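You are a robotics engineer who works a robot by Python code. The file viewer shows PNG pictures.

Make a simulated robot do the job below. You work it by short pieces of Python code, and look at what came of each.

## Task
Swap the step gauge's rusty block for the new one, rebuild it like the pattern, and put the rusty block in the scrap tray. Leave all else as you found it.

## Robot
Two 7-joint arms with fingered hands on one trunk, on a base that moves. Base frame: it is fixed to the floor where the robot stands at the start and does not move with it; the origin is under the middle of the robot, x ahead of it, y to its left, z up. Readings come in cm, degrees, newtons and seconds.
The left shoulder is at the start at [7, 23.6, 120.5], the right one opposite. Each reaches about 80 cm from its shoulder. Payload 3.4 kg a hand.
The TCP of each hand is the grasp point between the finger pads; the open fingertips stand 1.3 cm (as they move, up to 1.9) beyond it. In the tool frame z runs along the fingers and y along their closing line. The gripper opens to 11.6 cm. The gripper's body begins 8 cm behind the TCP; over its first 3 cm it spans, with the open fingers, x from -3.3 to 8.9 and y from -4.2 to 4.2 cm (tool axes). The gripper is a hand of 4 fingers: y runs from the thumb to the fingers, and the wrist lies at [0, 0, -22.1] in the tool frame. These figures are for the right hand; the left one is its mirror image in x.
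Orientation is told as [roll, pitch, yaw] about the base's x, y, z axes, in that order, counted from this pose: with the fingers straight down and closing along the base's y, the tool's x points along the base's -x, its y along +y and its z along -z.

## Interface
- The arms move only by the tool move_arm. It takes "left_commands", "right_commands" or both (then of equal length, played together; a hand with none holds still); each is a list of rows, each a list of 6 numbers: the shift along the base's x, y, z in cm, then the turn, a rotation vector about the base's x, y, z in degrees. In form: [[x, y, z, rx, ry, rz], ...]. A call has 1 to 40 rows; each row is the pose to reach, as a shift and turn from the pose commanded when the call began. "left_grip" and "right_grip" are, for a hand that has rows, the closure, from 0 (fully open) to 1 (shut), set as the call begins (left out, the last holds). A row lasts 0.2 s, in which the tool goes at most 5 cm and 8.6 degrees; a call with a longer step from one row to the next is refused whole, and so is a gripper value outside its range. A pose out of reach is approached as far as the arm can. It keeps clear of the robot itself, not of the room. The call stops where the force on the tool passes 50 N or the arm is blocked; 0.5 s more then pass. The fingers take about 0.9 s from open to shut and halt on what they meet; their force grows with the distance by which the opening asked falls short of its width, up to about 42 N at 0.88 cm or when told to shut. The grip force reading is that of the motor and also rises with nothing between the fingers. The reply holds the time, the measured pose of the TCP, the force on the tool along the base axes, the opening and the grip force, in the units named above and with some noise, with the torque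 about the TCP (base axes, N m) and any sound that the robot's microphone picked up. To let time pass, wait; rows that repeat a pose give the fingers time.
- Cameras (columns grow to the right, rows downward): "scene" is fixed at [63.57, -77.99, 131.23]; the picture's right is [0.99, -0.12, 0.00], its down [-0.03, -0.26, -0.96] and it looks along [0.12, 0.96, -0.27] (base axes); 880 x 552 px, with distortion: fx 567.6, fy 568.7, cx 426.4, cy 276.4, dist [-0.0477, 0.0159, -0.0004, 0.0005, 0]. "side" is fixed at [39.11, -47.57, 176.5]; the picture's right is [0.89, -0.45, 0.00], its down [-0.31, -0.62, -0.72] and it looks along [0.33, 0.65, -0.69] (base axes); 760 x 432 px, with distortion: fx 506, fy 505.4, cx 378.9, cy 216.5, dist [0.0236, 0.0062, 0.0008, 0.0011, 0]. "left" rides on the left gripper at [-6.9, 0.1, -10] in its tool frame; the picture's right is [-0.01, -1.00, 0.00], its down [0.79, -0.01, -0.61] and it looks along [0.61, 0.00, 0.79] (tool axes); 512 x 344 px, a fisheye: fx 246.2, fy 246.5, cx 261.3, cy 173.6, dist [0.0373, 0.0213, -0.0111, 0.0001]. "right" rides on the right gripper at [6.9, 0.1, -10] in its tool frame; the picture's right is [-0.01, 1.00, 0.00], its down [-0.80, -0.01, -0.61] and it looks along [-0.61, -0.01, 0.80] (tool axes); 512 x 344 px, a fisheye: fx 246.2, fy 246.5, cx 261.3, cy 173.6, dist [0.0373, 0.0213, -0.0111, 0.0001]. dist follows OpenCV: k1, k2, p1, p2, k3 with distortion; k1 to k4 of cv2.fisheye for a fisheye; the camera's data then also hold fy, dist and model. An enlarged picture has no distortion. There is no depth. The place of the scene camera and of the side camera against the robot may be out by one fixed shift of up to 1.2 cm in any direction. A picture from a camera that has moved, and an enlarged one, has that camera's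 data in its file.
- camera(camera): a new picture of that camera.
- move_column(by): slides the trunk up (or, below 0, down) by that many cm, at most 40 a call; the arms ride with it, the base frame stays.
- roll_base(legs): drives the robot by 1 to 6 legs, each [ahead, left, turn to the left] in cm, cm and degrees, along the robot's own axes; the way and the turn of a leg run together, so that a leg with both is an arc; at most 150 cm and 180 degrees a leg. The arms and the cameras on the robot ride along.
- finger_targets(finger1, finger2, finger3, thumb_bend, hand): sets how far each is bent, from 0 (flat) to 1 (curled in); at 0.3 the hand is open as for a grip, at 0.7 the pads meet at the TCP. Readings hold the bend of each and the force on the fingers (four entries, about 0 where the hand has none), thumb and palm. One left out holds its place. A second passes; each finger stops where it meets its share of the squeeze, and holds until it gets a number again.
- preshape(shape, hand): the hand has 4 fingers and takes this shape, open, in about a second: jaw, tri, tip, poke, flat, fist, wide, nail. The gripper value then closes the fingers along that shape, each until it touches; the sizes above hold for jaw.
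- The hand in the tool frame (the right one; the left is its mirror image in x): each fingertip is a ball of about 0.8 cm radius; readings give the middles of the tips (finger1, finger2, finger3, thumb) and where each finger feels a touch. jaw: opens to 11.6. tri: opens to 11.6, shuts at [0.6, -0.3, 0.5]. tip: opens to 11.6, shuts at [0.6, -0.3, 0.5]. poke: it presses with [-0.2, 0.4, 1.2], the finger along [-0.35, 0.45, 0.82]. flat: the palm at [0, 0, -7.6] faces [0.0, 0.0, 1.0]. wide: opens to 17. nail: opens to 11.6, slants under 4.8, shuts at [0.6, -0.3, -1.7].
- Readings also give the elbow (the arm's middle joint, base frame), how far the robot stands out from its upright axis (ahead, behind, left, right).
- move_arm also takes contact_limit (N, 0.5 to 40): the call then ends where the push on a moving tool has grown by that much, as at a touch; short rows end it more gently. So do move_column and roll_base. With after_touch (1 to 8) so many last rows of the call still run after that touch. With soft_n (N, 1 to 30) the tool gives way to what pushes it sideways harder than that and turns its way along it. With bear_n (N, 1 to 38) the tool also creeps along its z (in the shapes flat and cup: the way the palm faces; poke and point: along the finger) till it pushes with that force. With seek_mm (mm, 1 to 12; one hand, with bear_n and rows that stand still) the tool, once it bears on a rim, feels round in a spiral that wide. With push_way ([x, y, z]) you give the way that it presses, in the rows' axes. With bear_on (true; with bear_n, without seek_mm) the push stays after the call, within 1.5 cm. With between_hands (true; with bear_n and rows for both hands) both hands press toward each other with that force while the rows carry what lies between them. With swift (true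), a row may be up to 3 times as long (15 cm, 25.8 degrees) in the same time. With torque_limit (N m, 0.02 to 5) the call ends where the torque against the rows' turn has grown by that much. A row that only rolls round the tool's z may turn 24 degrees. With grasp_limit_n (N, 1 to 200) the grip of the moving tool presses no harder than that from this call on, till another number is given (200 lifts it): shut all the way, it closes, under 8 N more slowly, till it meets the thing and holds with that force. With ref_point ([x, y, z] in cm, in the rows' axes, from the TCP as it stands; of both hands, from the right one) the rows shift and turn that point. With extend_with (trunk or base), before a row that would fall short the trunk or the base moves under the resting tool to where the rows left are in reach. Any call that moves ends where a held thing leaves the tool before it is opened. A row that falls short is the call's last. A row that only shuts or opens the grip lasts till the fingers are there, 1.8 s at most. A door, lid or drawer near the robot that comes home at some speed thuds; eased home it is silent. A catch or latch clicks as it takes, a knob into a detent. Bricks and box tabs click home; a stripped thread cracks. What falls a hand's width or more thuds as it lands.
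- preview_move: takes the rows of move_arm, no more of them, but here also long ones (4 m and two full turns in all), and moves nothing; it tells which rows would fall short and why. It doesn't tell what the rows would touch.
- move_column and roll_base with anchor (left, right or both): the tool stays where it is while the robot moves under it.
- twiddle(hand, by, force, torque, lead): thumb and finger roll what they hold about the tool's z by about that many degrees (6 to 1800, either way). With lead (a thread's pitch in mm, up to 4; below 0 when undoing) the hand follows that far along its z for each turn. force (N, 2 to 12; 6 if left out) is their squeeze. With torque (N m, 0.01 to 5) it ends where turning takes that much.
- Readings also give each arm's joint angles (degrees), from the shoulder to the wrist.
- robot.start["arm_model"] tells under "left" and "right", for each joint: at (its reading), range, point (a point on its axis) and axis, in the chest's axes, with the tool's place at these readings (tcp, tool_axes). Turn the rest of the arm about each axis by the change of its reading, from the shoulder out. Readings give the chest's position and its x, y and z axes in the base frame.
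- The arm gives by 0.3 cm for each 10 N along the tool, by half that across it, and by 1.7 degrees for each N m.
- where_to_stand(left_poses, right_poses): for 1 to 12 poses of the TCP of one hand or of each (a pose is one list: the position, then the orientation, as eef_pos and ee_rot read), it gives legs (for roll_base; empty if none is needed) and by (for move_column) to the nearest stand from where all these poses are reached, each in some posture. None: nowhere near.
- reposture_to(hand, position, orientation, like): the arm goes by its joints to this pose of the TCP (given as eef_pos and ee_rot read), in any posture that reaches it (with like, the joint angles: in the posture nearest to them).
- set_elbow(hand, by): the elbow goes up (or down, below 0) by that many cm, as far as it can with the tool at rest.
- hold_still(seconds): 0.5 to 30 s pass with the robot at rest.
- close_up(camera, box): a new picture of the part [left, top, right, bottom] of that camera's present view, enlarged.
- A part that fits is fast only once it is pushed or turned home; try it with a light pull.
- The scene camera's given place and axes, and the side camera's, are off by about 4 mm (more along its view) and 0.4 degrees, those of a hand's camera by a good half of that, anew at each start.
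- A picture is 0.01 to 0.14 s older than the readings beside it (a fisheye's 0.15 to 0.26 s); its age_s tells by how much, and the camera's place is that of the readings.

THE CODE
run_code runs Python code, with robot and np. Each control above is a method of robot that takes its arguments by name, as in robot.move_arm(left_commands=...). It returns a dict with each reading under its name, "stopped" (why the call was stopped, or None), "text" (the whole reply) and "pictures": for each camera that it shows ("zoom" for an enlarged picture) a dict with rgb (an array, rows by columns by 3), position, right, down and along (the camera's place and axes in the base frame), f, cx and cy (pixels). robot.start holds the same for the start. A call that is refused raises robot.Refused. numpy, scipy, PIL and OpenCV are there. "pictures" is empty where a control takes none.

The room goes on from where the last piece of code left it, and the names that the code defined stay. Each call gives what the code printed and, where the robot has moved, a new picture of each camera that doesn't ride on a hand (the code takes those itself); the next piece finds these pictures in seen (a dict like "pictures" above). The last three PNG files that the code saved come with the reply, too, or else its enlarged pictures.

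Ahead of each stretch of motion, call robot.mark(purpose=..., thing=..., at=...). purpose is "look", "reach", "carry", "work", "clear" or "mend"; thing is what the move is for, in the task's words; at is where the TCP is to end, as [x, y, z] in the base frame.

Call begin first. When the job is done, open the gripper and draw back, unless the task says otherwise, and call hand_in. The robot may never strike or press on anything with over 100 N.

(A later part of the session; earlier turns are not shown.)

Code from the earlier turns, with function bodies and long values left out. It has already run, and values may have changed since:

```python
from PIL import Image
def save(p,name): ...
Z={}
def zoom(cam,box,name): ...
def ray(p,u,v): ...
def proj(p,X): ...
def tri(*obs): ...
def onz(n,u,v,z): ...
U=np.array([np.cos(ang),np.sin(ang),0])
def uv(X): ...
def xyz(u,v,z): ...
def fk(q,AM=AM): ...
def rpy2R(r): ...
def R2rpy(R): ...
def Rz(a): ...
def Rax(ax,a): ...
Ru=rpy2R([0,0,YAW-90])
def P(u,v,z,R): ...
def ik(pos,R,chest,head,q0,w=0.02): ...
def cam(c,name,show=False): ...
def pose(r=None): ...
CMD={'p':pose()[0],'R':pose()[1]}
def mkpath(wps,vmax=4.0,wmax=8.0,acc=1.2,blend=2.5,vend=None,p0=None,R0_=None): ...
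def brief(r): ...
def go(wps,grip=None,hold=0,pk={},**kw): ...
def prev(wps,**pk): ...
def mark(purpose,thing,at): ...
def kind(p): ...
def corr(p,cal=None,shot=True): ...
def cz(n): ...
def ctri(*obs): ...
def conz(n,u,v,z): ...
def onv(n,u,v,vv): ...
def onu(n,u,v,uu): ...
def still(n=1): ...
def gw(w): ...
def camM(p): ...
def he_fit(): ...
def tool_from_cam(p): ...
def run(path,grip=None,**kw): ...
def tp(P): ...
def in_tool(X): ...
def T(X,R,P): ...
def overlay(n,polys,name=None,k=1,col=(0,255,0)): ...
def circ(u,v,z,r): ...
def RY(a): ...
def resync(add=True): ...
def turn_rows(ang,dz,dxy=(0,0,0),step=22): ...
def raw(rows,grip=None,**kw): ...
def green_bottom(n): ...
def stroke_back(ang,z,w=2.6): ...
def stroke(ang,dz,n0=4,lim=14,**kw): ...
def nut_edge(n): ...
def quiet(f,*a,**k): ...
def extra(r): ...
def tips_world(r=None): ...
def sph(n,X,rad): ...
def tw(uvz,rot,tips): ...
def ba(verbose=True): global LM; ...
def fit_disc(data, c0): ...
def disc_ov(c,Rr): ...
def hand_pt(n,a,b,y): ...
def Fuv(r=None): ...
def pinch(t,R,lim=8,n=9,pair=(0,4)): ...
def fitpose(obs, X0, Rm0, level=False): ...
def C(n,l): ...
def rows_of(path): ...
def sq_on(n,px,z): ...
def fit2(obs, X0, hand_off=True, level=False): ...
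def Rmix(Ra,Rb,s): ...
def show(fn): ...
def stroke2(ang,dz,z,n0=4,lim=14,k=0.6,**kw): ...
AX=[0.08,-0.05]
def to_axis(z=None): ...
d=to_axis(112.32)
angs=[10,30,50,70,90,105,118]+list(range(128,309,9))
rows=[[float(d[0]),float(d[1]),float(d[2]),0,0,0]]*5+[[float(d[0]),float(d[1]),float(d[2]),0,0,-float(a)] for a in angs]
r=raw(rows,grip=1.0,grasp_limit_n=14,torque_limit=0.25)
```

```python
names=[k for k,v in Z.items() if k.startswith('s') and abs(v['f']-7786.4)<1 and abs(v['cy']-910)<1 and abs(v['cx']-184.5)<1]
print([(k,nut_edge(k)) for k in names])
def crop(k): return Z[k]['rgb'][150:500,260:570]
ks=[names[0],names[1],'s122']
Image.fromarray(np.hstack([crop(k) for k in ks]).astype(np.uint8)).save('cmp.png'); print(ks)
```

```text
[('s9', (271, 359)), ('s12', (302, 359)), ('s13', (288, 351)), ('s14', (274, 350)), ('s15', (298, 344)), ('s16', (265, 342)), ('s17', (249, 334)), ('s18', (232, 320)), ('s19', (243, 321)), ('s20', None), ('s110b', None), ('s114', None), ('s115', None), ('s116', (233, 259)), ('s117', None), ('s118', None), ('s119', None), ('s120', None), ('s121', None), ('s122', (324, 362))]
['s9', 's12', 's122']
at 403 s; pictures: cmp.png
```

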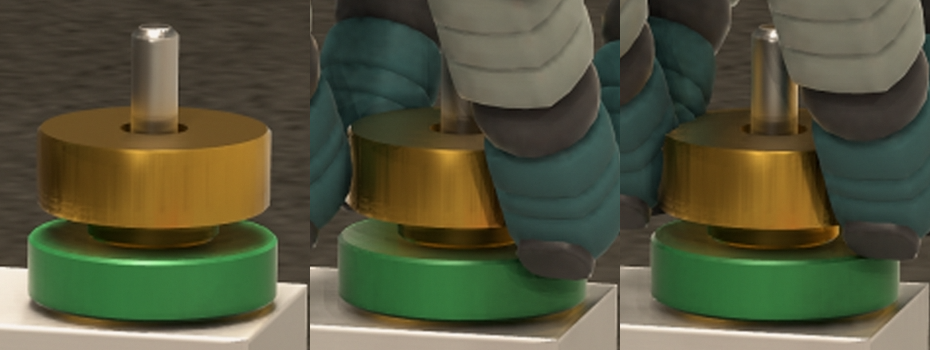

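```python
p0=CMD['p'].copy(); Rc=CMD['R'].copy()
PB0=np.array([1.88,0,0.48])
pBall=T(xyz(-13.92,2.66,89.46),Ru,PB0)
q1=xyz(-7.0,0.0,114.3)
wps=[(xyz(-12.5,0.5,108),Rmix(Rc,Ru,0.45)),(pBall+np.array([0,0,8.0]),Ru),(pBall+np.array([0,0,2.5]),Ru)]
pv=robot.preview_move(right_commands=rows_of(mkpath([(p0+np.array([0,0,2.2]),Rc),(q1,Rc)]+wps,vmax=4.0,blend=1.5)))
print(pv['text'])
if 'every row' in pv['text']:
    mark('clear','brass nut',q1)
    r=raw([[0]*6]*3+rows_of(mkpath([(p0+np.array([0,0,2.2]),Rc),(q1,Rc)],vmax=3.2,blend=1.2)),grip=gw(3.9))
    if r['stopped'] is None:
        mark('reach','ball',pBall)
        r=run(mkpath(wps,vmax=4.0,blend=2.5))
        zoom('right',[185,20,335,200],'r123')
        zoom('scene',[340,315,410,372],'s123')
        zoom('scene',[415,210,475,250],'s123b'); print(nut_edge('s123b'))
```

```text
every row is in reach
right fingertips at the last pose, as now bent (base frame): [[67.2, 27.0, 92.1], [65.6, 23.6, 92.1], [65.1, 23.8, 92.2], [66.7, 27.5, 92.2]]
t 405.4 stop: None | uvz [ -6.88  -0.08 114.42] rot [0.0, 0.1, 152.0] F [0.1, 0.0, -0.2] T [0.0, 0.0, 0.0] w 3.91 gf 0.1
   tips [[1.9, 2.75, 0.52], [-1.86, 2.81, 0.55], [-1.98, -2.76, 0.52], [1.87, -2.76, 0.61]] ff [0.0, 0.1, 0.0, 0.0, 0.0, 0.1] q [117.0, 25.4, -106.5, 103.3, 112.6, -80.8, 169.2]
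   > right joints allow a turn about the tool's z of: [30.0, -340.0]
   tcp [ -6.87  -0.1  114.4 ]
t 409.2 stop: None | uvz [-13.89   1.09  92.49] rot [-0.1, 0.0, -111.9] F [-0.3, 0.8, 0.5] T [-0.02, -0.02, 0.0] w 3.9 gf 0.1
   tips [[1.9, 2.75, 0.52], [-1.86, 2.81, 0.55], [-1.98, -2.76, 0.52], [1.87, -2.76, 0.61]] ff [0.1, 0.0, 0.0, 0.0, 0.1, 0.0] q [94.4, 18.9, -121.2, 111.4, 82.4, -60.8, 93.8]
   > right joints allow a turn about the tool's z of: [80.0, -260.0]
   tcp [-13.97   1.07  92.56] err uvz [-0.05  0.29  0.12] rot err [0.03 0.01 0.19]
r123 {'f': 611.3, 'cx': 259.7, 'cy': 444.1} (512, 512, 3)
s123 {'f': 5443.5, 'cx': 934.1, 'cy': -369.6} (548, 880, 3)
s123b {'f': 7786.4, 'cx': 184.5, 'cy': 910.0} (548, 880, 3)
(271, 360)
at 409 s; pictures: scene, side, r123.png, s123.png, s123b.png
```

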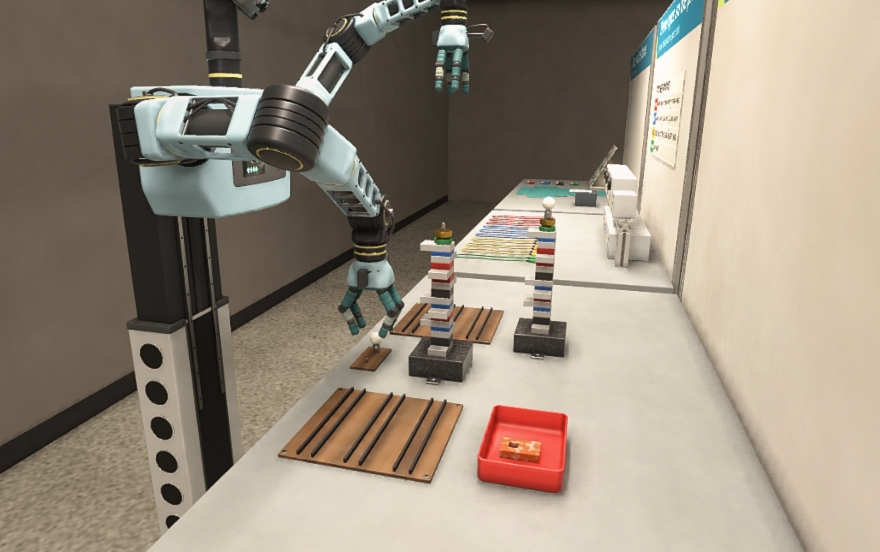

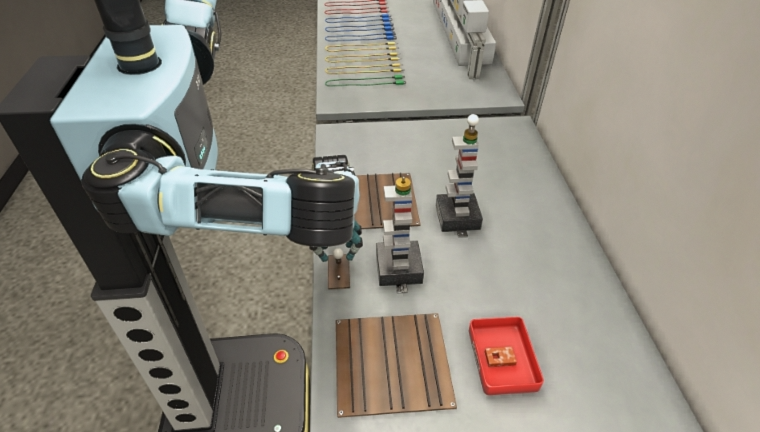

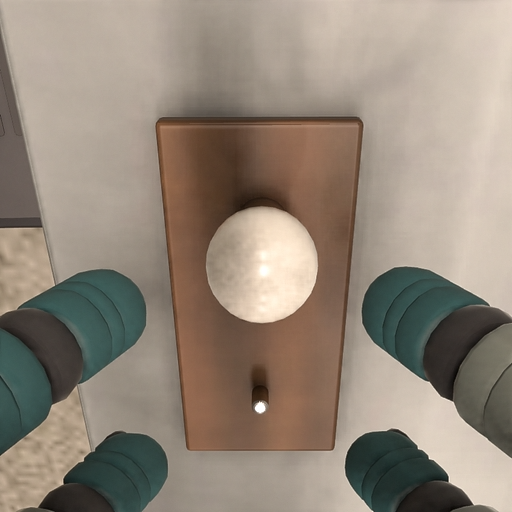

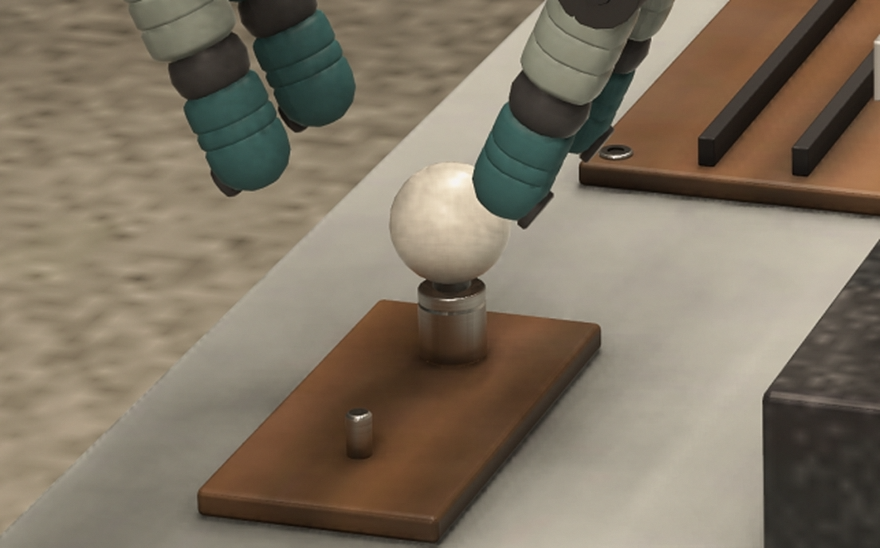

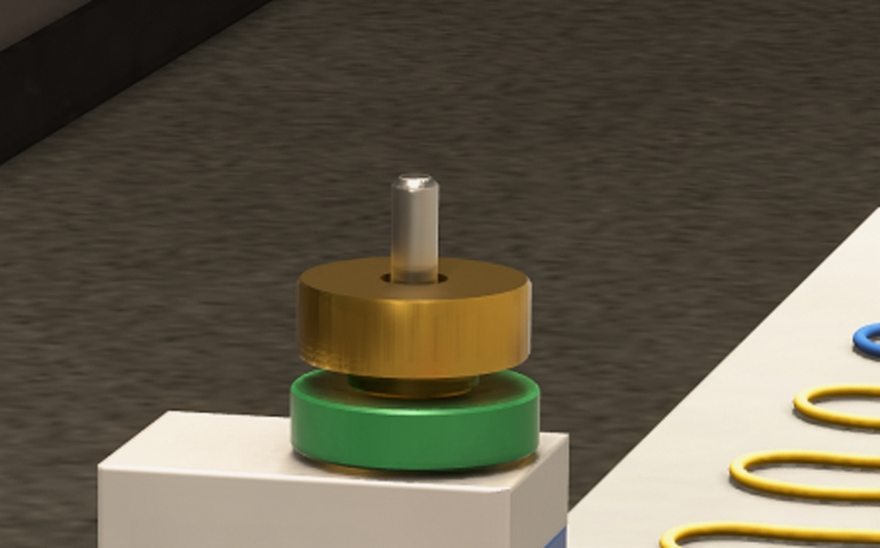

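```python
def edges(k,cols=(395,435)):
    im=Z[k]['rgb'].astype(float)[:,cols[0]:cols[1]].mean(1)
    out=[]
    for a,b,ch,sg in [(290,308,0,1),(368,388,0,-1),(460,478,1,0)]:
        p=im[a:b,ch] if sg else (im[a:b,1]-im[a:b,0])
        g=np.diff(p)*(sg if sg else -1); g=np.clip(g,0,None); g=np.where(g>0.3*g.max(),g,0)
        out.append(round(float((g*(np.arange(len(g))+a+0.5)).sum()/g.sum()),2))
    return out
for k in ('s9','s12','s122','s123b'): print(k,edges(k))
b=conz('r123',262,264,89.5); print(b,in_tool(xyz(*b)))
c=cz('r123'); print('dist',1.25/((318-206)/2/c['f']), np.linalg.norm(xyz(*b)-np.array(c['position'])))
print('ball',onv('s123',449,223,2.66),'tips',onv('s123',318,90,2.97),onv('s123',251,152,-0.8),[uv(t) for t in tips_world()])
```

```text
s9 [299.32, 377.77, 469.54]
s12 [299.46, 377.83, 469.83]
s122 [300.7, 379.32, 469.49]
s123b [299.48, 378.19, 469.4]
[-13.94   2.8   89.5 ] [1.731 0.037 3.062]
dist 13.645089285714285 14.15226998841385
ball [-13.96   2.66  89.35] tips [-16.88   2.97  91.84] [-16.82  -0.8   91.9 ] [array([-11.23,   2.98,  92.04]), array([-11.15,  -0.78,  92.01]), array([-16.72,  -0.92,  92.04]), array([-16.74,   2.93,  91.95])]
at 409 s; pictures: none, as the robot has not moved
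```

```python
pBall=T(xyz(-13.89,2.80,89.56),Ru,PB0)
p1=CMD['p'].copy()
r=run([(p1+(pBall-p1)*s,Ru) for s in (0.3,0.62,0.88,1.0)],grip=gw(3.4),contact_limit=3)
print(tp(PB0),Fuv())
zoom('right',[185,20,335,200],'r124')
zoom('scene',[345,322,405,372],'s124')
```

```text
t 410.9 stop: None | uvz [-13.94   0.69  89.92] rot [0.0, -0.1, -112.4] F [0.3, -0.2, 0.8] T [0.01, -0.02, -0.01] w 3.52 gf 0.0
   tips [[1.88, 2.45, 0.41], [-1.96, 2.48, 0.53], [-1.92, -2.59, 0.51], [1.81, -2.4, 0.37]] ff [0.1, 0.1, 0.0, 0.1, 0.0, 0.1] q [91.2, 18.0, -122.9, 108.7, 79.6, -59.0, 94.2]
   > right joints allow a turn about the tool's z of: [80.0, -260.0]
   tcp [-13.87   0.68  89.96] err uvz [ 0.02 -0.24 -0.08] rot err [-0.04  0.   -0.27]
[-13.86   2.56  89.48] [ 0.35 -0.07  0.8 ]
r124 {'f': 611.3, 'cx': 259.7, 'cy': 444.1} (512, 512, 3)
s124 {'f': 6205.2, 'cx': 1003.3, 'cy': -498.0} (548, 880, 3)
at 411 s; pictures: scene, side, r124.png, s124.png
```

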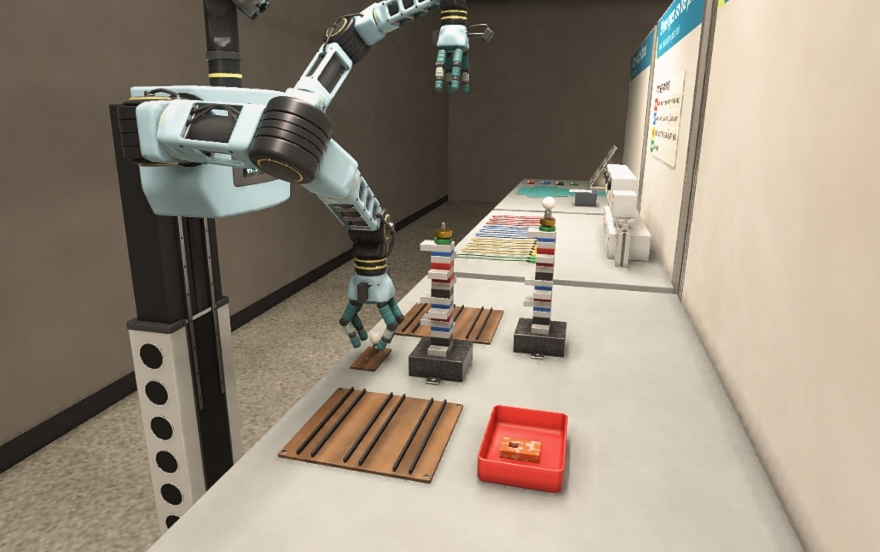

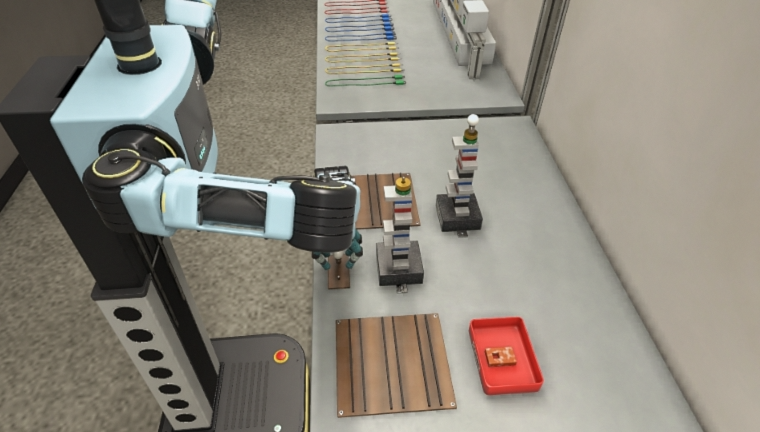

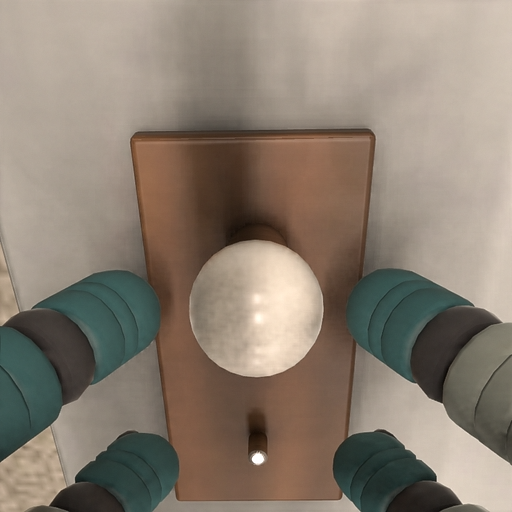

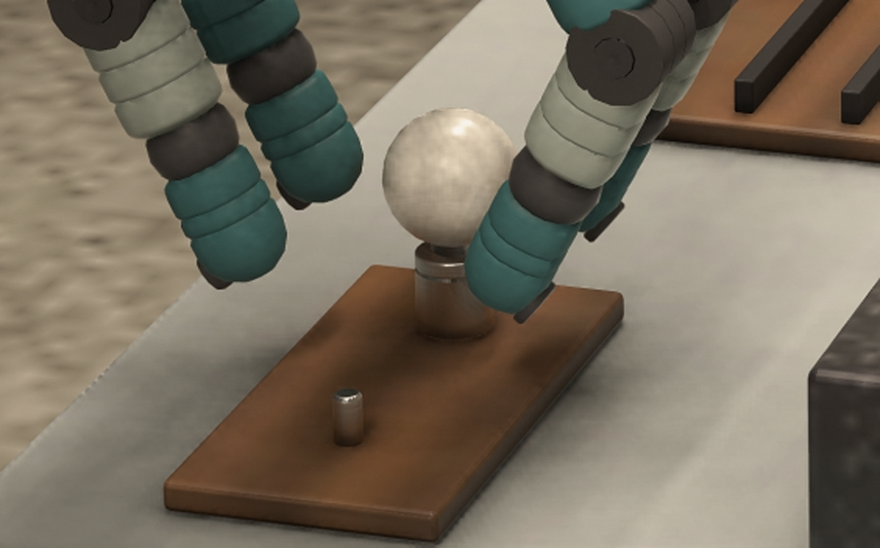

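```python
tw=tips_world()
for t in (tw[0],tw[3]): print(uv(t),np.round(proj(cz('r124'),t),0),np.round(proj(cz('s124'),t),0))
for z in (89.35,89.5,89.6):
    b=conz('r124',256.5,308,z); print(b,in_tool(xyz(*b)))
print('tip real',onv('s124',320,161,2.5),onv('s124',244,240,-1.25),'ball',onv('s124',451,177,2.66))
overlay('r124',[sph(*uv(tw[0]),0.8),sph(*uv(tw[3]),0.8)] if False else [],name='tmp') if False else None
```

```text
[-11.41   2.55  89.55] [[385. 309.]] [[582. 184.]]
[-16.26   2.5   89.59] [[124. 316.]] [[327. 156.]]
[-13.79   2.51  89.35] [1.833 0.07  0.607]
[-13.79   2.58  89.5 ] [1.903 0.07  0.457]
[-13.79   2.62  89.6 ] [1.943 0.07  0.357]
tip real [-16.39   2.5   89.47] [-16.36  -1.25  89.44] ball [-13.94   2.66  89.36]
at 411 s; pictures: none, as the robot has not moved
```

```python
p1=CMD['p'].copy(); Rc=CMD['R'].copy()
r=pinch(p1+0.04*U+np.array([0,0,-0.02]),Rc,11,n=7)
print(tp(PB0),Fuv())
zoom('right',[185,20,335,200],'r125')
zoom('scene',[345,322,405,372],'s125')
```

```text
t 413.4 stop: None | uvz [-13.8    0.64  89.94] rot [0.0, -0.1, -112.4] F [0.1, 0.2, -0.6] T [0.0, -0.01, 0.0] w 1.43 gf 10.6
   tips [[1.87, 1.77, 0.41], [-1.89, 0.61, 0.39], [-1.89, -0.54, 0.47], [1.94, -1.79, 0.38]] ff [9.5, 0.0, 0.1, 0.0, 9.4, 0.0] q [91.2, 18.1, -122.9, 108.6, 79.5, -59.0, 94.2]
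   > right_mean force: [-0.14, -0.01, 0.05]
   > right_touch: [[1.86, 1.13, 0.43], -, -, [1.94, -1.31, 0.43]]
   > right joints allow a turn about the tool's z of: [80.0, -260.0]
   tcp [-13.83   0.67  89.98] err uvz [ 0.   -0.01  0.04] rot err [-0.08  0.   -0.06]
[-13.82   2.55  89.5 ] [-0.13 -0.06  0.05]
r125 {'f': 611.3, 'cx': 259.7, 'cy': 444.1} (512, 512, 3)
s125 {'f': 6205.2, 'cx': 1003.3, 'cy': -498.0} (548, 880, 3)
at 413 s; pictures: scene, side, r125.png, s125.png
```

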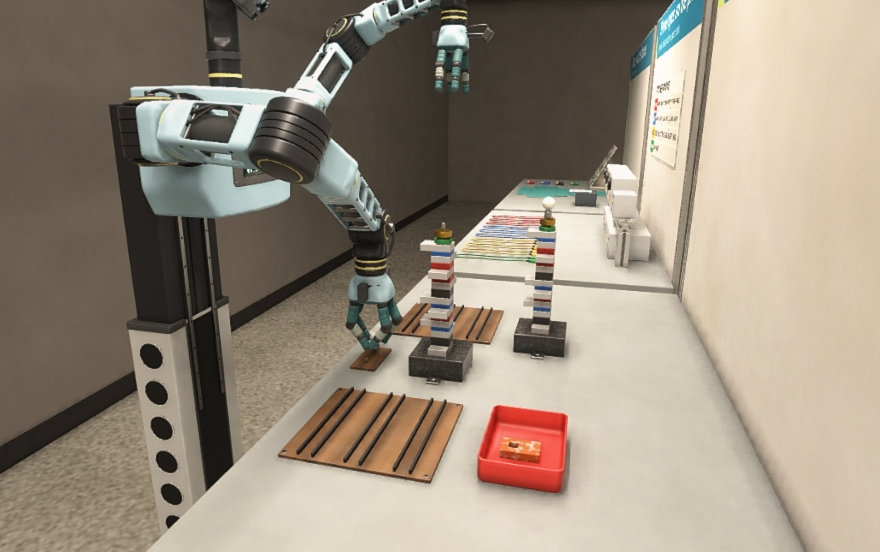

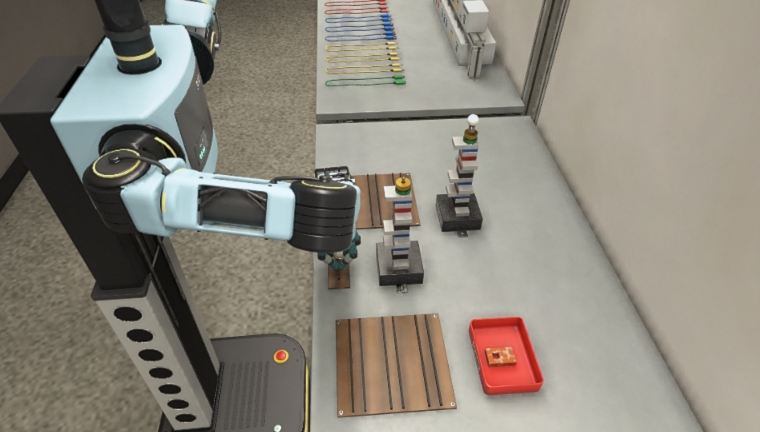

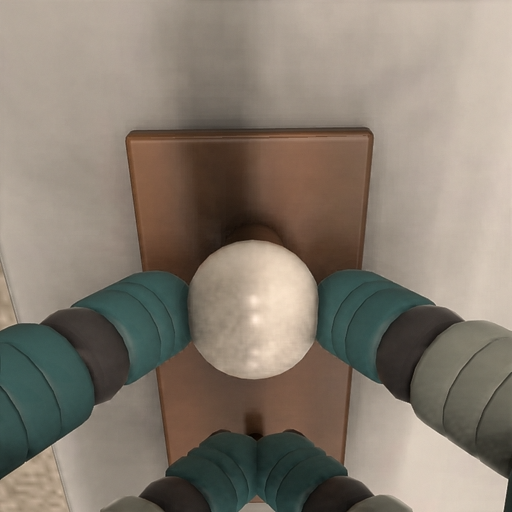

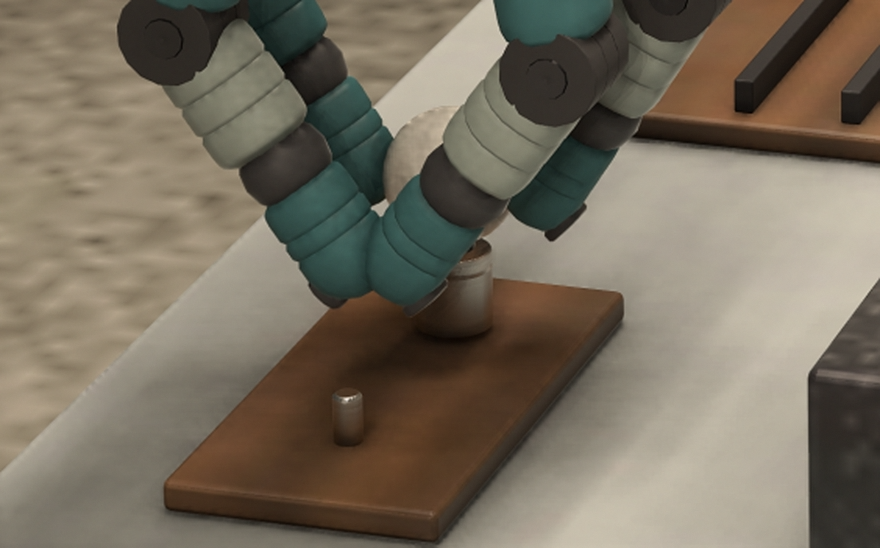

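```python
PB=np.array([1.89,0.0,0.47]); Rc=CMD['R'].copy(); p1=CMD['p'].copy()
mark('carry','ball',T(xyz(0,0,115.42),Rc,PB))
wps=[(p1+np.array([0,0,3.0]),Rc),
     (T(xyz(-7.5,1.4,116.0),Rc,PB),Rc),
     (T(xyz(-3.5,0.6,117.7),Rc,PB),Rc),
     (T(xyz(0,0,117.7),Rc,PB),Rc),
     (T(xyz(0,0,116.85),Rc,PB),Rc)]
path=mkpath(wps,vmax=1.5,blend=2.0,acc=0.45)
print(len(path))
for p,R in path: print(uv(p+R@PB),end=' ')
r=raw(rows_of(path))
print(tp(PB))
zoom('scene',[420,192,470,236],'s126')
zoom('side',[385,150,425,195],'d126')
zoom('right',[185,20,335,200],'r126')
```

```text
27
[-13.82   2.56  89.91] [-13.82   2.56  90.75] [-13.77   2.55  92.03] [-13.54   2.51  93.49] [-13.17   2.44  94.92] [-12.78   2.37  96.36] [-12.4   2.3  97.8] [-12.01   2.23  99.23] [-11.62   2.15 100.67] [-11.24   2.08 102.1 ] [-10.85   2.01 103.54] [-10.47   1.94 104.97] [-10.08   1.87 106.41] [ -9.69   1.8  107.84] [ -9.31   1.73 109.28] [ -8.92   1.66 110.71] [ -8.54   1.59 112.15] [ -8.15   1.52 113.59] [ -7.68   1.43 114.95] [ -6.88   1.28 116.01] [ -5.72   1.04 116.75] [ -4.37   0.78 117.29] [ -2.97   0.52 117.61] [ -1.52   0.26 117.7 ] [ -0.31   0.05 117.69] [  0.     0.   117.21] [  0.     0.   116.85] t 419.5 stop: None | uvz [  0.02  -1.91 117.24] rot [0.0, -0.1, -112.4] F [0.0, -0.5, 0.3] T [0.0, -0.01, 0.0] w 1.29 gf 10.8
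   tips [[1.87, 1.77, 0.41], [-1.89, 0.61, 0.39], [-1.89, -0.54, 0.47], [1.94, -1.79, 0.38]] ff [9.7, 0.0, 0.0, 0.0, 9.6, 0.0] q [111.8, 23.2, -101.1, 85.7, 110.0, -89.4, 61.4]
   > right_touch: [[1.92, 1.32, 0.43], -, -, [1.94, -1.2, 0.43]]
   > right joints allow a turn about the tool's z of: [130.0, -230.0]
   tcp [  0.04  -1.93 117.22]
[  0.04  -0.05 116.75]
s126 {'f': 7074.4, 'cx': 207.9, 'cy': 1050.8} (548, 880, 3)
d126 {'f': 4872.5, 'cx': 128.9, 'cy': 641.3} (434, 760, 3)
r126 {'f': 611.3, 'cx': 259.7, 'cy': 444.1} (512, 512, 3)
at 419 s; pictures: scene, side, s126.png, d126.png, r126.png
```

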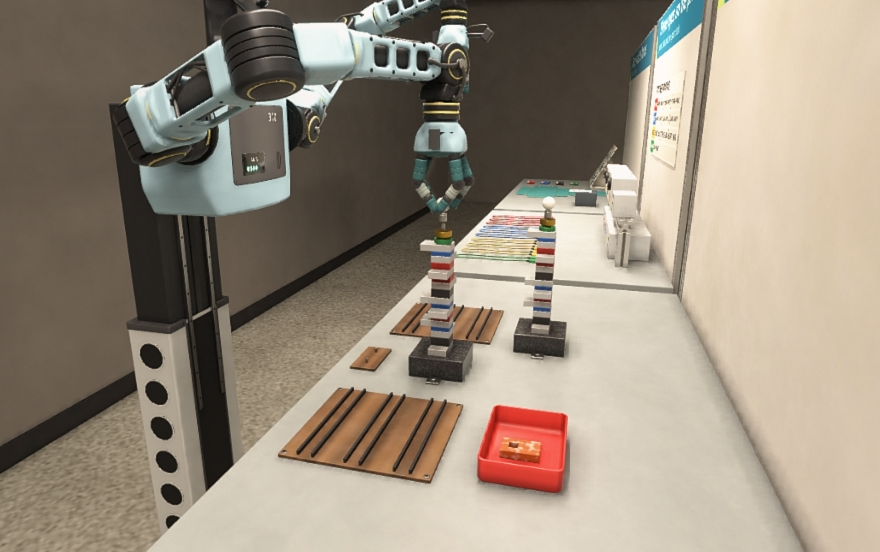

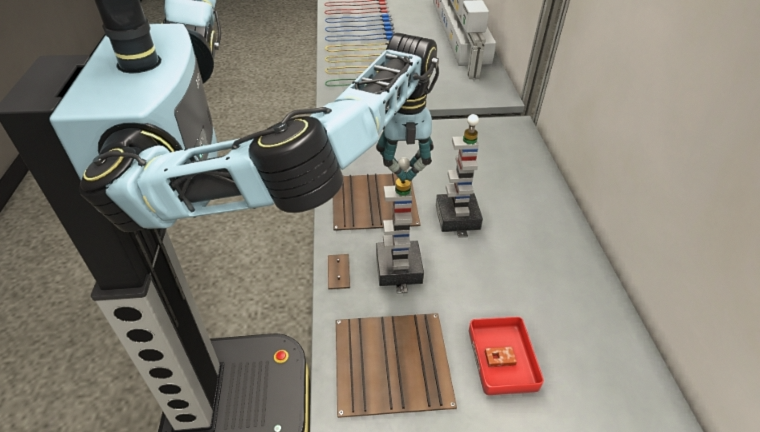

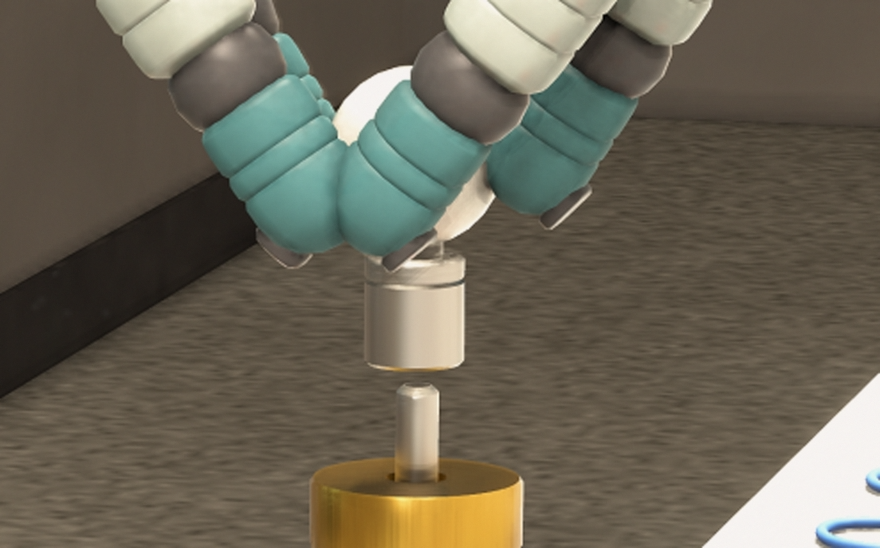

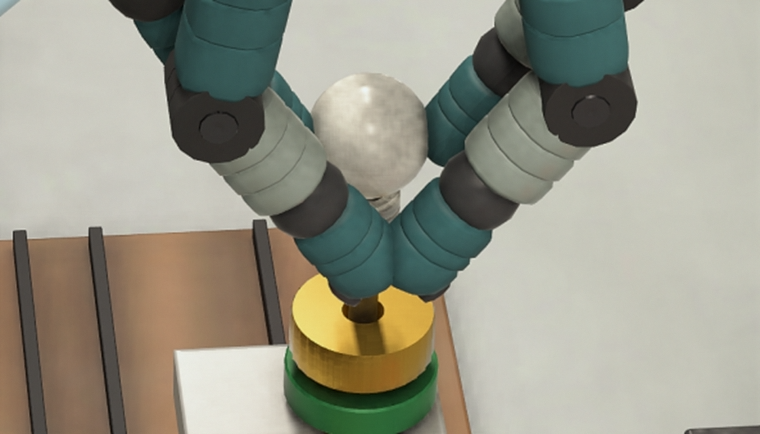

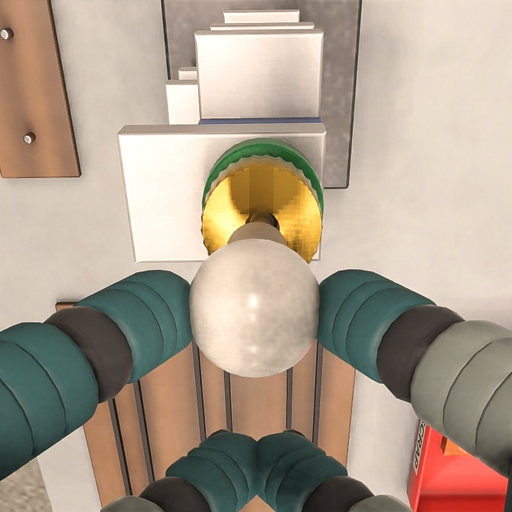

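```python
zoom('right',[235,60,285,115],'r127')
zoom('scene',[432,208,456,228],'s127')
print('ball',ctri(('s126',414,156),('d126',370.5,135)))
print('ball hand',conz('r126',254.5,308,116.78),'socket',onv('s126',414.5,363,0),'stud',onv('s126',417.5,385,0))
```

```text
r127 {'f': 1910.0, 'cx': 266.4, 'cy': 957.6} (512, 512, 3)
s127 {'f': 8456.4, 'cx': 177.8, 'cy': 1142.6} (548, 880, 3)
ball (array([ -0.03,  -0.06, 116.73]), [0.03, 0.03])
ball hand [  0.02  -0.01 116.78] socket [ -0.03  -0.   113.79] stud [  0.02  -0.   113.49]
at 419 s; pictures: r127.png, s127.png
```

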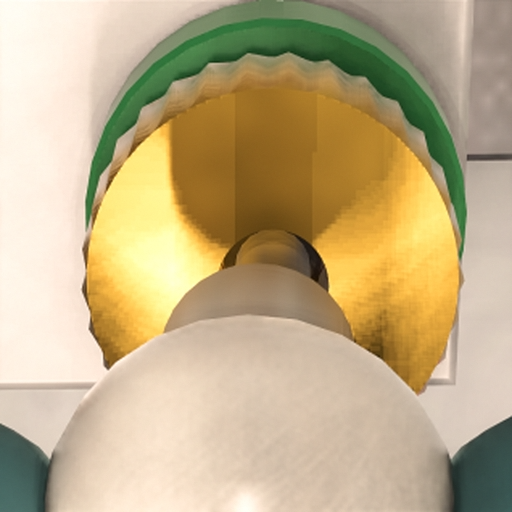

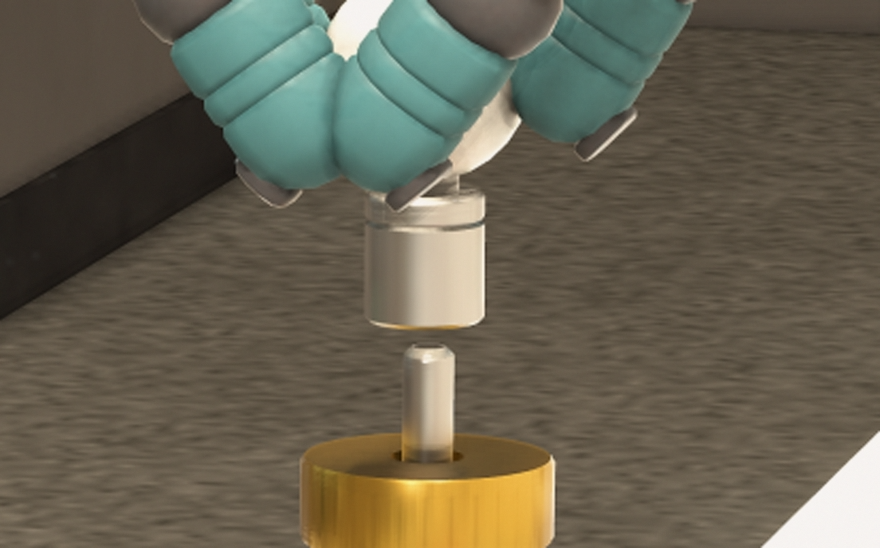

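```python
for dz in (0.0,0.1,0.2):
    rim=conz('r127',261,264,113.85+dz); nh=conz('r127',274,229,112.17+dz); nr=conz('r127',273,87,112.17+dz)
    print(dz,'socket',rim-[0,0.70,0],'nut hole',nh-[0,0.43,0],'nut rim',nr-[0,1.47,0], 'L/R',conz('r127',87,275,112.17+dz),conz('r127',459,275,112.17+dz))
print(conz('r127',164,336,113.85),conz('r127',354,336,113.85))
```

```text
0.0 socket [  0.08  -0.06 113.85] nut hole [  0.17  -0.05 112.17] nut rim [  0.17  -0.07 112.17] L/R [ -1.3    0.05 112.17] [  1.61   0.01 112.17]
0.1 socket [  0.07  -0.03 113.95] nut hole [  0.17  -0.02 112.27] nut rim [  0.17  -0.05 112.27] L/R [ -1.29   0.08 112.27] [  1.6    0.04 112.27]
0.2 socket [  0.08   0.01 114.05] nut hole [  0.17   0.01 112.37] nut rim [  0.17  -0.02 112.37] L/R [ -1.28   0.11 112.37] [  1.59   0.08 112.37]
[ -0.62   0.15 113.85] [  0.73   0.13 113.85]
at 419 s; pictures: none, as the robot has not moved
```

```python
PB=in_tool(xyz(-0.05,-0.01,116.74))
d=0.06*U
dz=[0.05,0.2,0.4,0.6,0.8,1.0,1.15,1.3]
r=raw([[float(d[0]),float(d[1]),-z,0,0,0] for z in dz],contact_limit=3)
print(r['stopped'],tp(PB),Fuv(),[l for l in r['text'].split('\n') if 'sound' in l or 'hear' in l or 'click' in l])
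zoom('scene',[420,192,470,236],'s128')
zoom('right',[185,20,335,200],'r128')
```

```text
t 421.5 stop: None | uvz [  0.02  -2.   116.  ] rot [0.0, 0.0, -112.4] F [0.0, -0.5, 1.7] T [0.01, -0.03, -0.03] w 1.28 gf 11.5
   tips [[1.89, 1.83, 0.55], [-1.89, 0.61, 0.39], [-1.89, -0.54, 0.47], [1.81, -1.72, 0.35]] ff [9.6, 0.1, 0.0, 0.1, 9.4, 0.0] q [110.7, 23.3, -101.6, 86.2, 108.9, -88.2, 61.7]
   > right_touch: [[1.88, 1.29, 0.51], -, -, [1.92, -1.18, 0.3]]
   > right joints allow a turn about the tool's z of: [130.0, -230.0]
   tcp [  0.06  -1.93 116.  ]
None [ -0.03  -0.01 115.52] [ 0.19 -0.46  1.7 ] []
s128 {'f': 7074.4, 'cx': 207.9, 'cy': 1050.8} (548, 880, 3)
r128 {'f': 611.3, 'cx': 259.7, 'cy': 444.1} (512, 512, 3)
at 422 s; pictures: scene, side, s128.png, r128.png
```

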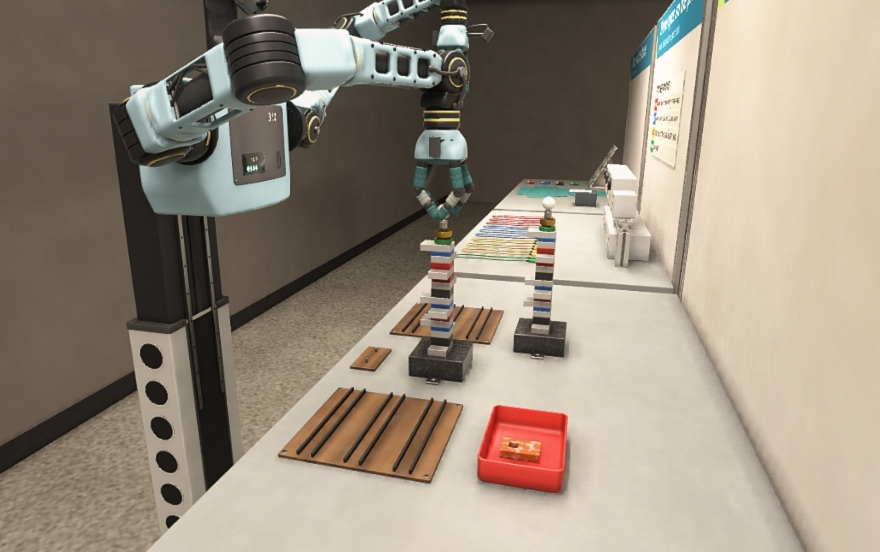

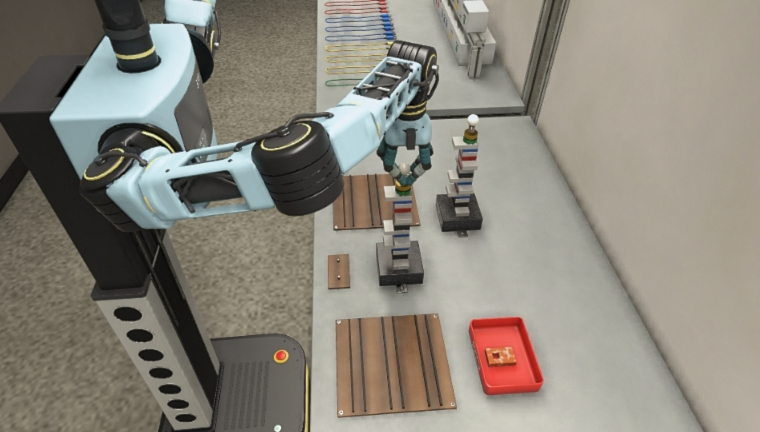

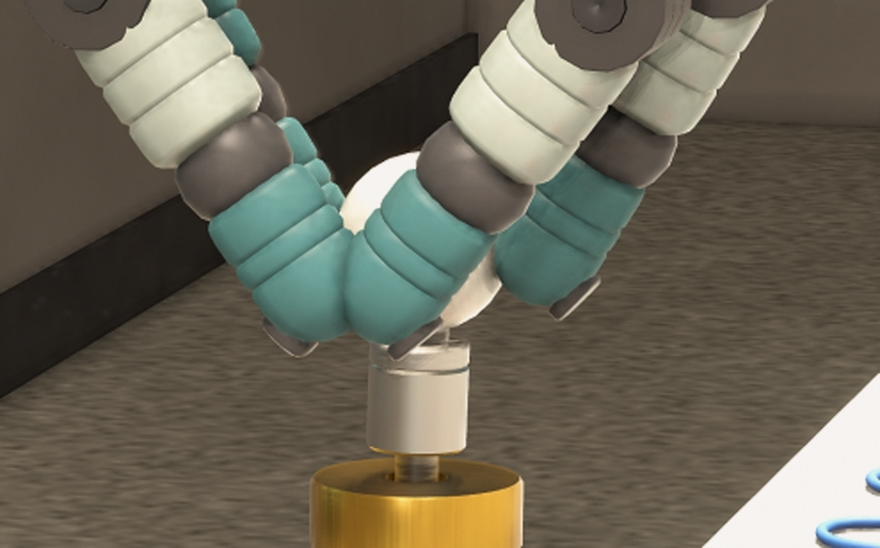

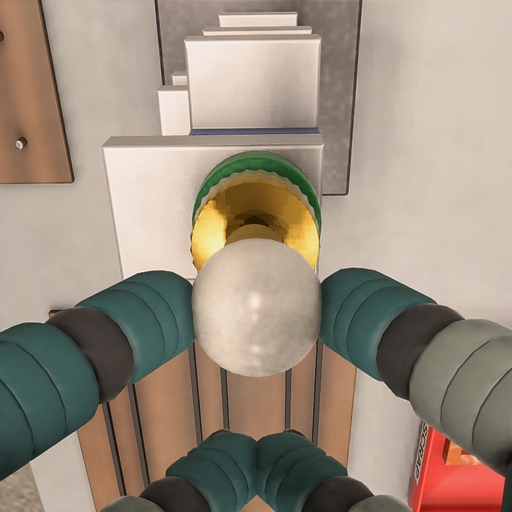

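```python
mark('work','ball',CMD['p']-np.array([0,0,0.1]))
r=raw([[0,0,-z,0,0,0] for z in (0.08,0.16,0.24,0.32,0.4,0.46,0.46)],contact_limit=8)
print(r['stopped'],tp(PB),Fuv())
print([l for l in r['text'].split('\n') if not l.startswith(('left','right_','chest','trunk','robot','stands'))])
zoom('scene',[420,192,470,236],'s129')
zoom('right',[185,20,335,200],'r129')
```

```text
t 423.2 stop: None | uvz [ -0.04  -1.84 115.76] rot [0.3, 0.2, -112.4] F [0.7, 0.2, 5.5] T [0.09, -0.12, -0.03] w 1.41 gf 11.4
   tips [[1.9, 1.77, 0.44], [-1.89, 0.61, 0.39], [-1.89, -0.54, 0.47], [1.81, -1.72, 0.35]] ff [11.7, 0.0, 0.1, 0.1, 10.7, 0.0] q [111.6, 23.5, -103.1, 86.6, 109.8, -86.9, 61.5]
   > right_touch: [[1.88, 1.23, 0.37], -, -, [1.88, -1.19, 0.24]]
   > right joints allow a turn about the tool's z of: [130.0, -230.0]
   > heard: snap
   tcp [ -0.01  -1.88 115.78]
None [ -0.09   0.05 115.31] [0.57 0.45 5.5 ]
['t: 423.2', "right joints allow a turn about the tool's z of: [130.0, -230.0]", 'heard: snap']
s129 {'f': 7074.4, 'cx': 207.9, 'cy': 1050.8} (548, 880, 3)
r129 {'f': 611.3, 'cx': 259.7, 'cy': 444.1} (512, 512, 3)
at 423 s; pictures: scene, side, s129.png, r129.png
```

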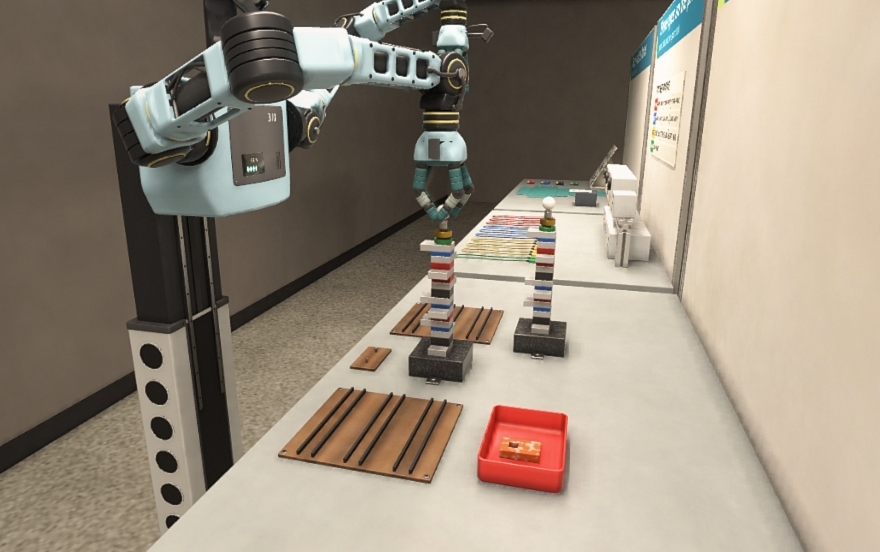

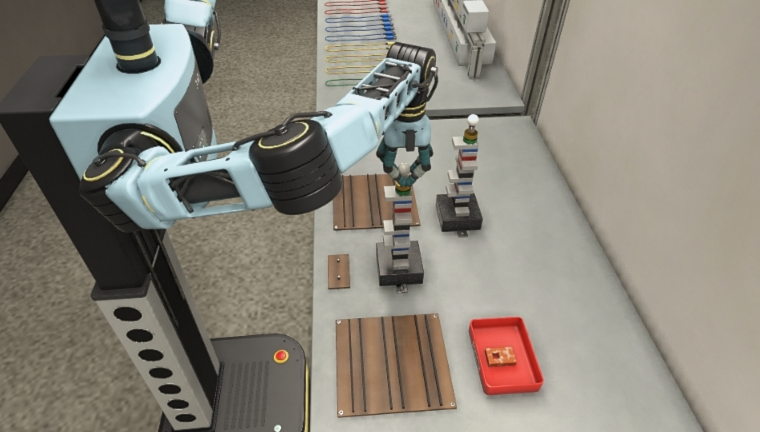

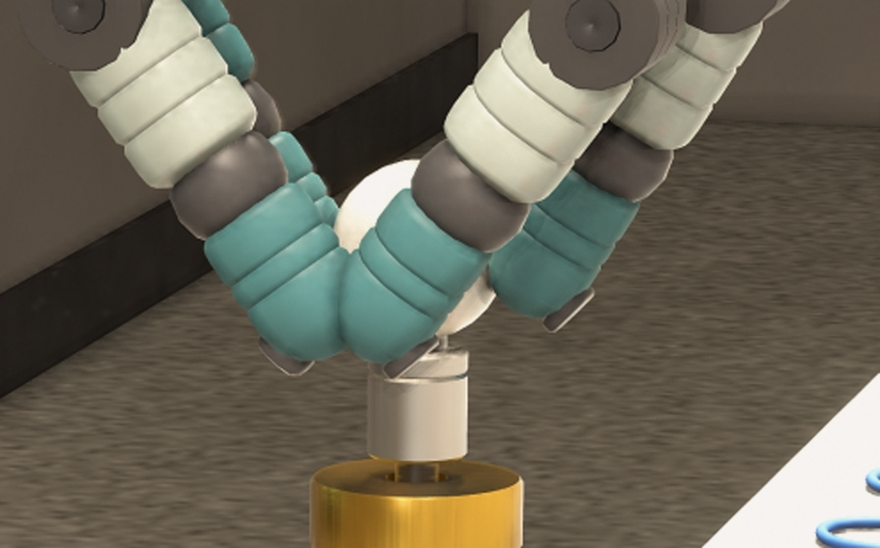

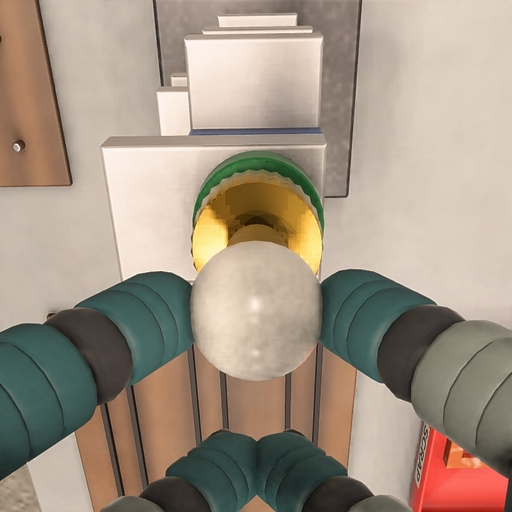

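```python
r=raw([[0,0,z,0,0,0] for z in (0.15,0.3,0.42,0.42,0.42)])
print(tp(PB),Fuv())
zoom('scene',[420,192,470,236],'s130')
```

```text
t 424.2 stop: None | uvz [  0.11  -1.92 115.93] rot [0.0, 0.0, -112.3] F [-1.8, 1.0, 0.5] T [-0.01, -0.03, 0.04] w 1.42 gf 11.3
   tips [[1.9, 1.77, 0.44], [-1.89, 0.61, 0.39], [-1.89, -0.54, 0.47], [1.96, -1.77, 0.41]] ff [9.0, 0.0, 0.1, 0.1, 10.4, 0.0] q [111.7, 23.1, -103.1, 86.2, 110.0, -87.3, 61.2]
   > right_mean force: [-0.77, 0.81, 0.1]
   > right_touch: [[1.84, 1.36, 0.43], -, -, [1.88, -1.12, 0.42]]
   > right joints allow a turn about the tool's z of: [130.0, -230.0]
   tcp [  0.09  -1.96 115.88]
[  0.    -0.04 115.4 ] [-1.02  0.46  0.1 ]
s130 {'f': 7074.4, 'cx': 207.9, 'cy': 1050.8} (548, 880, 3)
at 424 s; pictures: scene, side, s130.png
```

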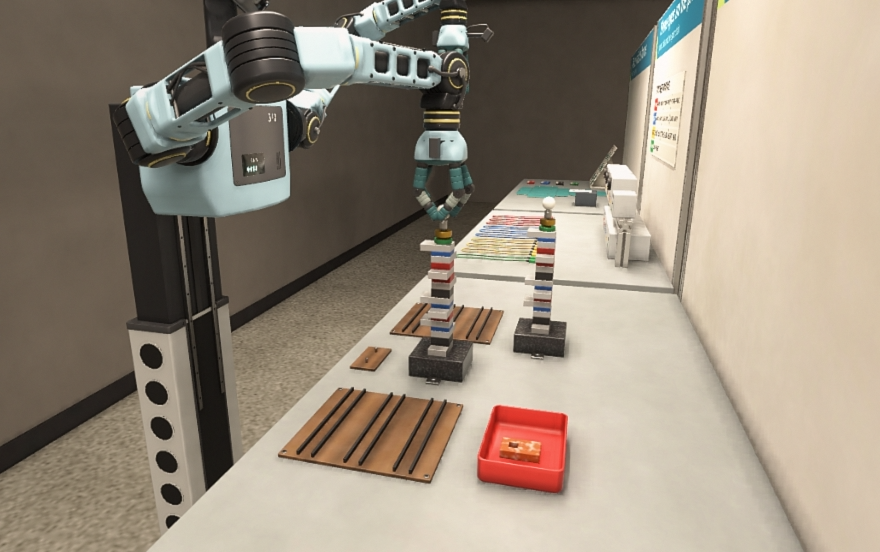

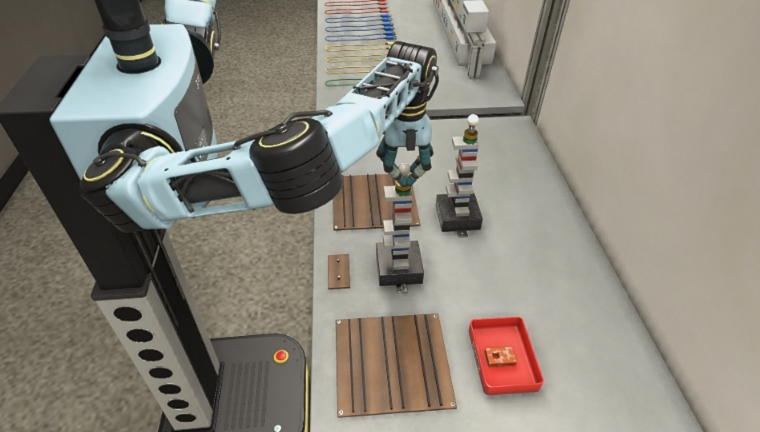

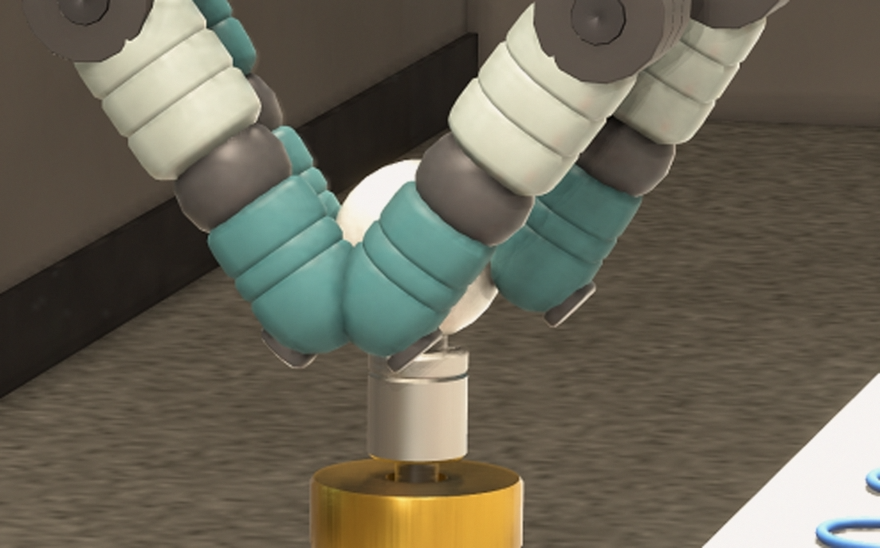

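```python
r=raw([[0,0,z,0,0,0] for z in (0.07,0.13,0.13,0.13)])
print(tp(PB),Fuv())
zoom('scene',[420,192,470,236],'s131')
```

```text
t 425.2 stop: None | uvz [  0.09  -1.92 115.95] rot [0.0, 0.0, -112.5] F [0.3, 0.1, -2.1] T [-0.03, -0.05, 0.0] w 1.42 gf 10.8
   tips [[1.9, 1.77, 0.44], [-1.89, 0.61, 0.39], [-1.89, -0.54, 0.47], [1.96, -1.77, 0.41]] ff [9.8, 0.0, 0.1, 0.1, 9.4, 0.0] q [111.8, 23.2, -103.0, 86.5, 110.0, -87.3, 61.4]
   > right_mean force: [0.36, 0.1, -1.64]
   > right_touch: [[1.89, 1.37, 0.42], -, -, [1.93, -1.24, 0.46]]
   > right joints allow a turn about the tool's z of: [130.0, -230.0]
   tcp [  0.07  -1.96 115.9 ]
[ -0.01  -0.03 115.42] [ 0.3   0.23 -1.64]
s131 {'f': 7074.4, 'cx': 207.9, 'cy': 1050.8} (548, 880, 3)
at 425 s; pictures: scene, side, s131.png
```

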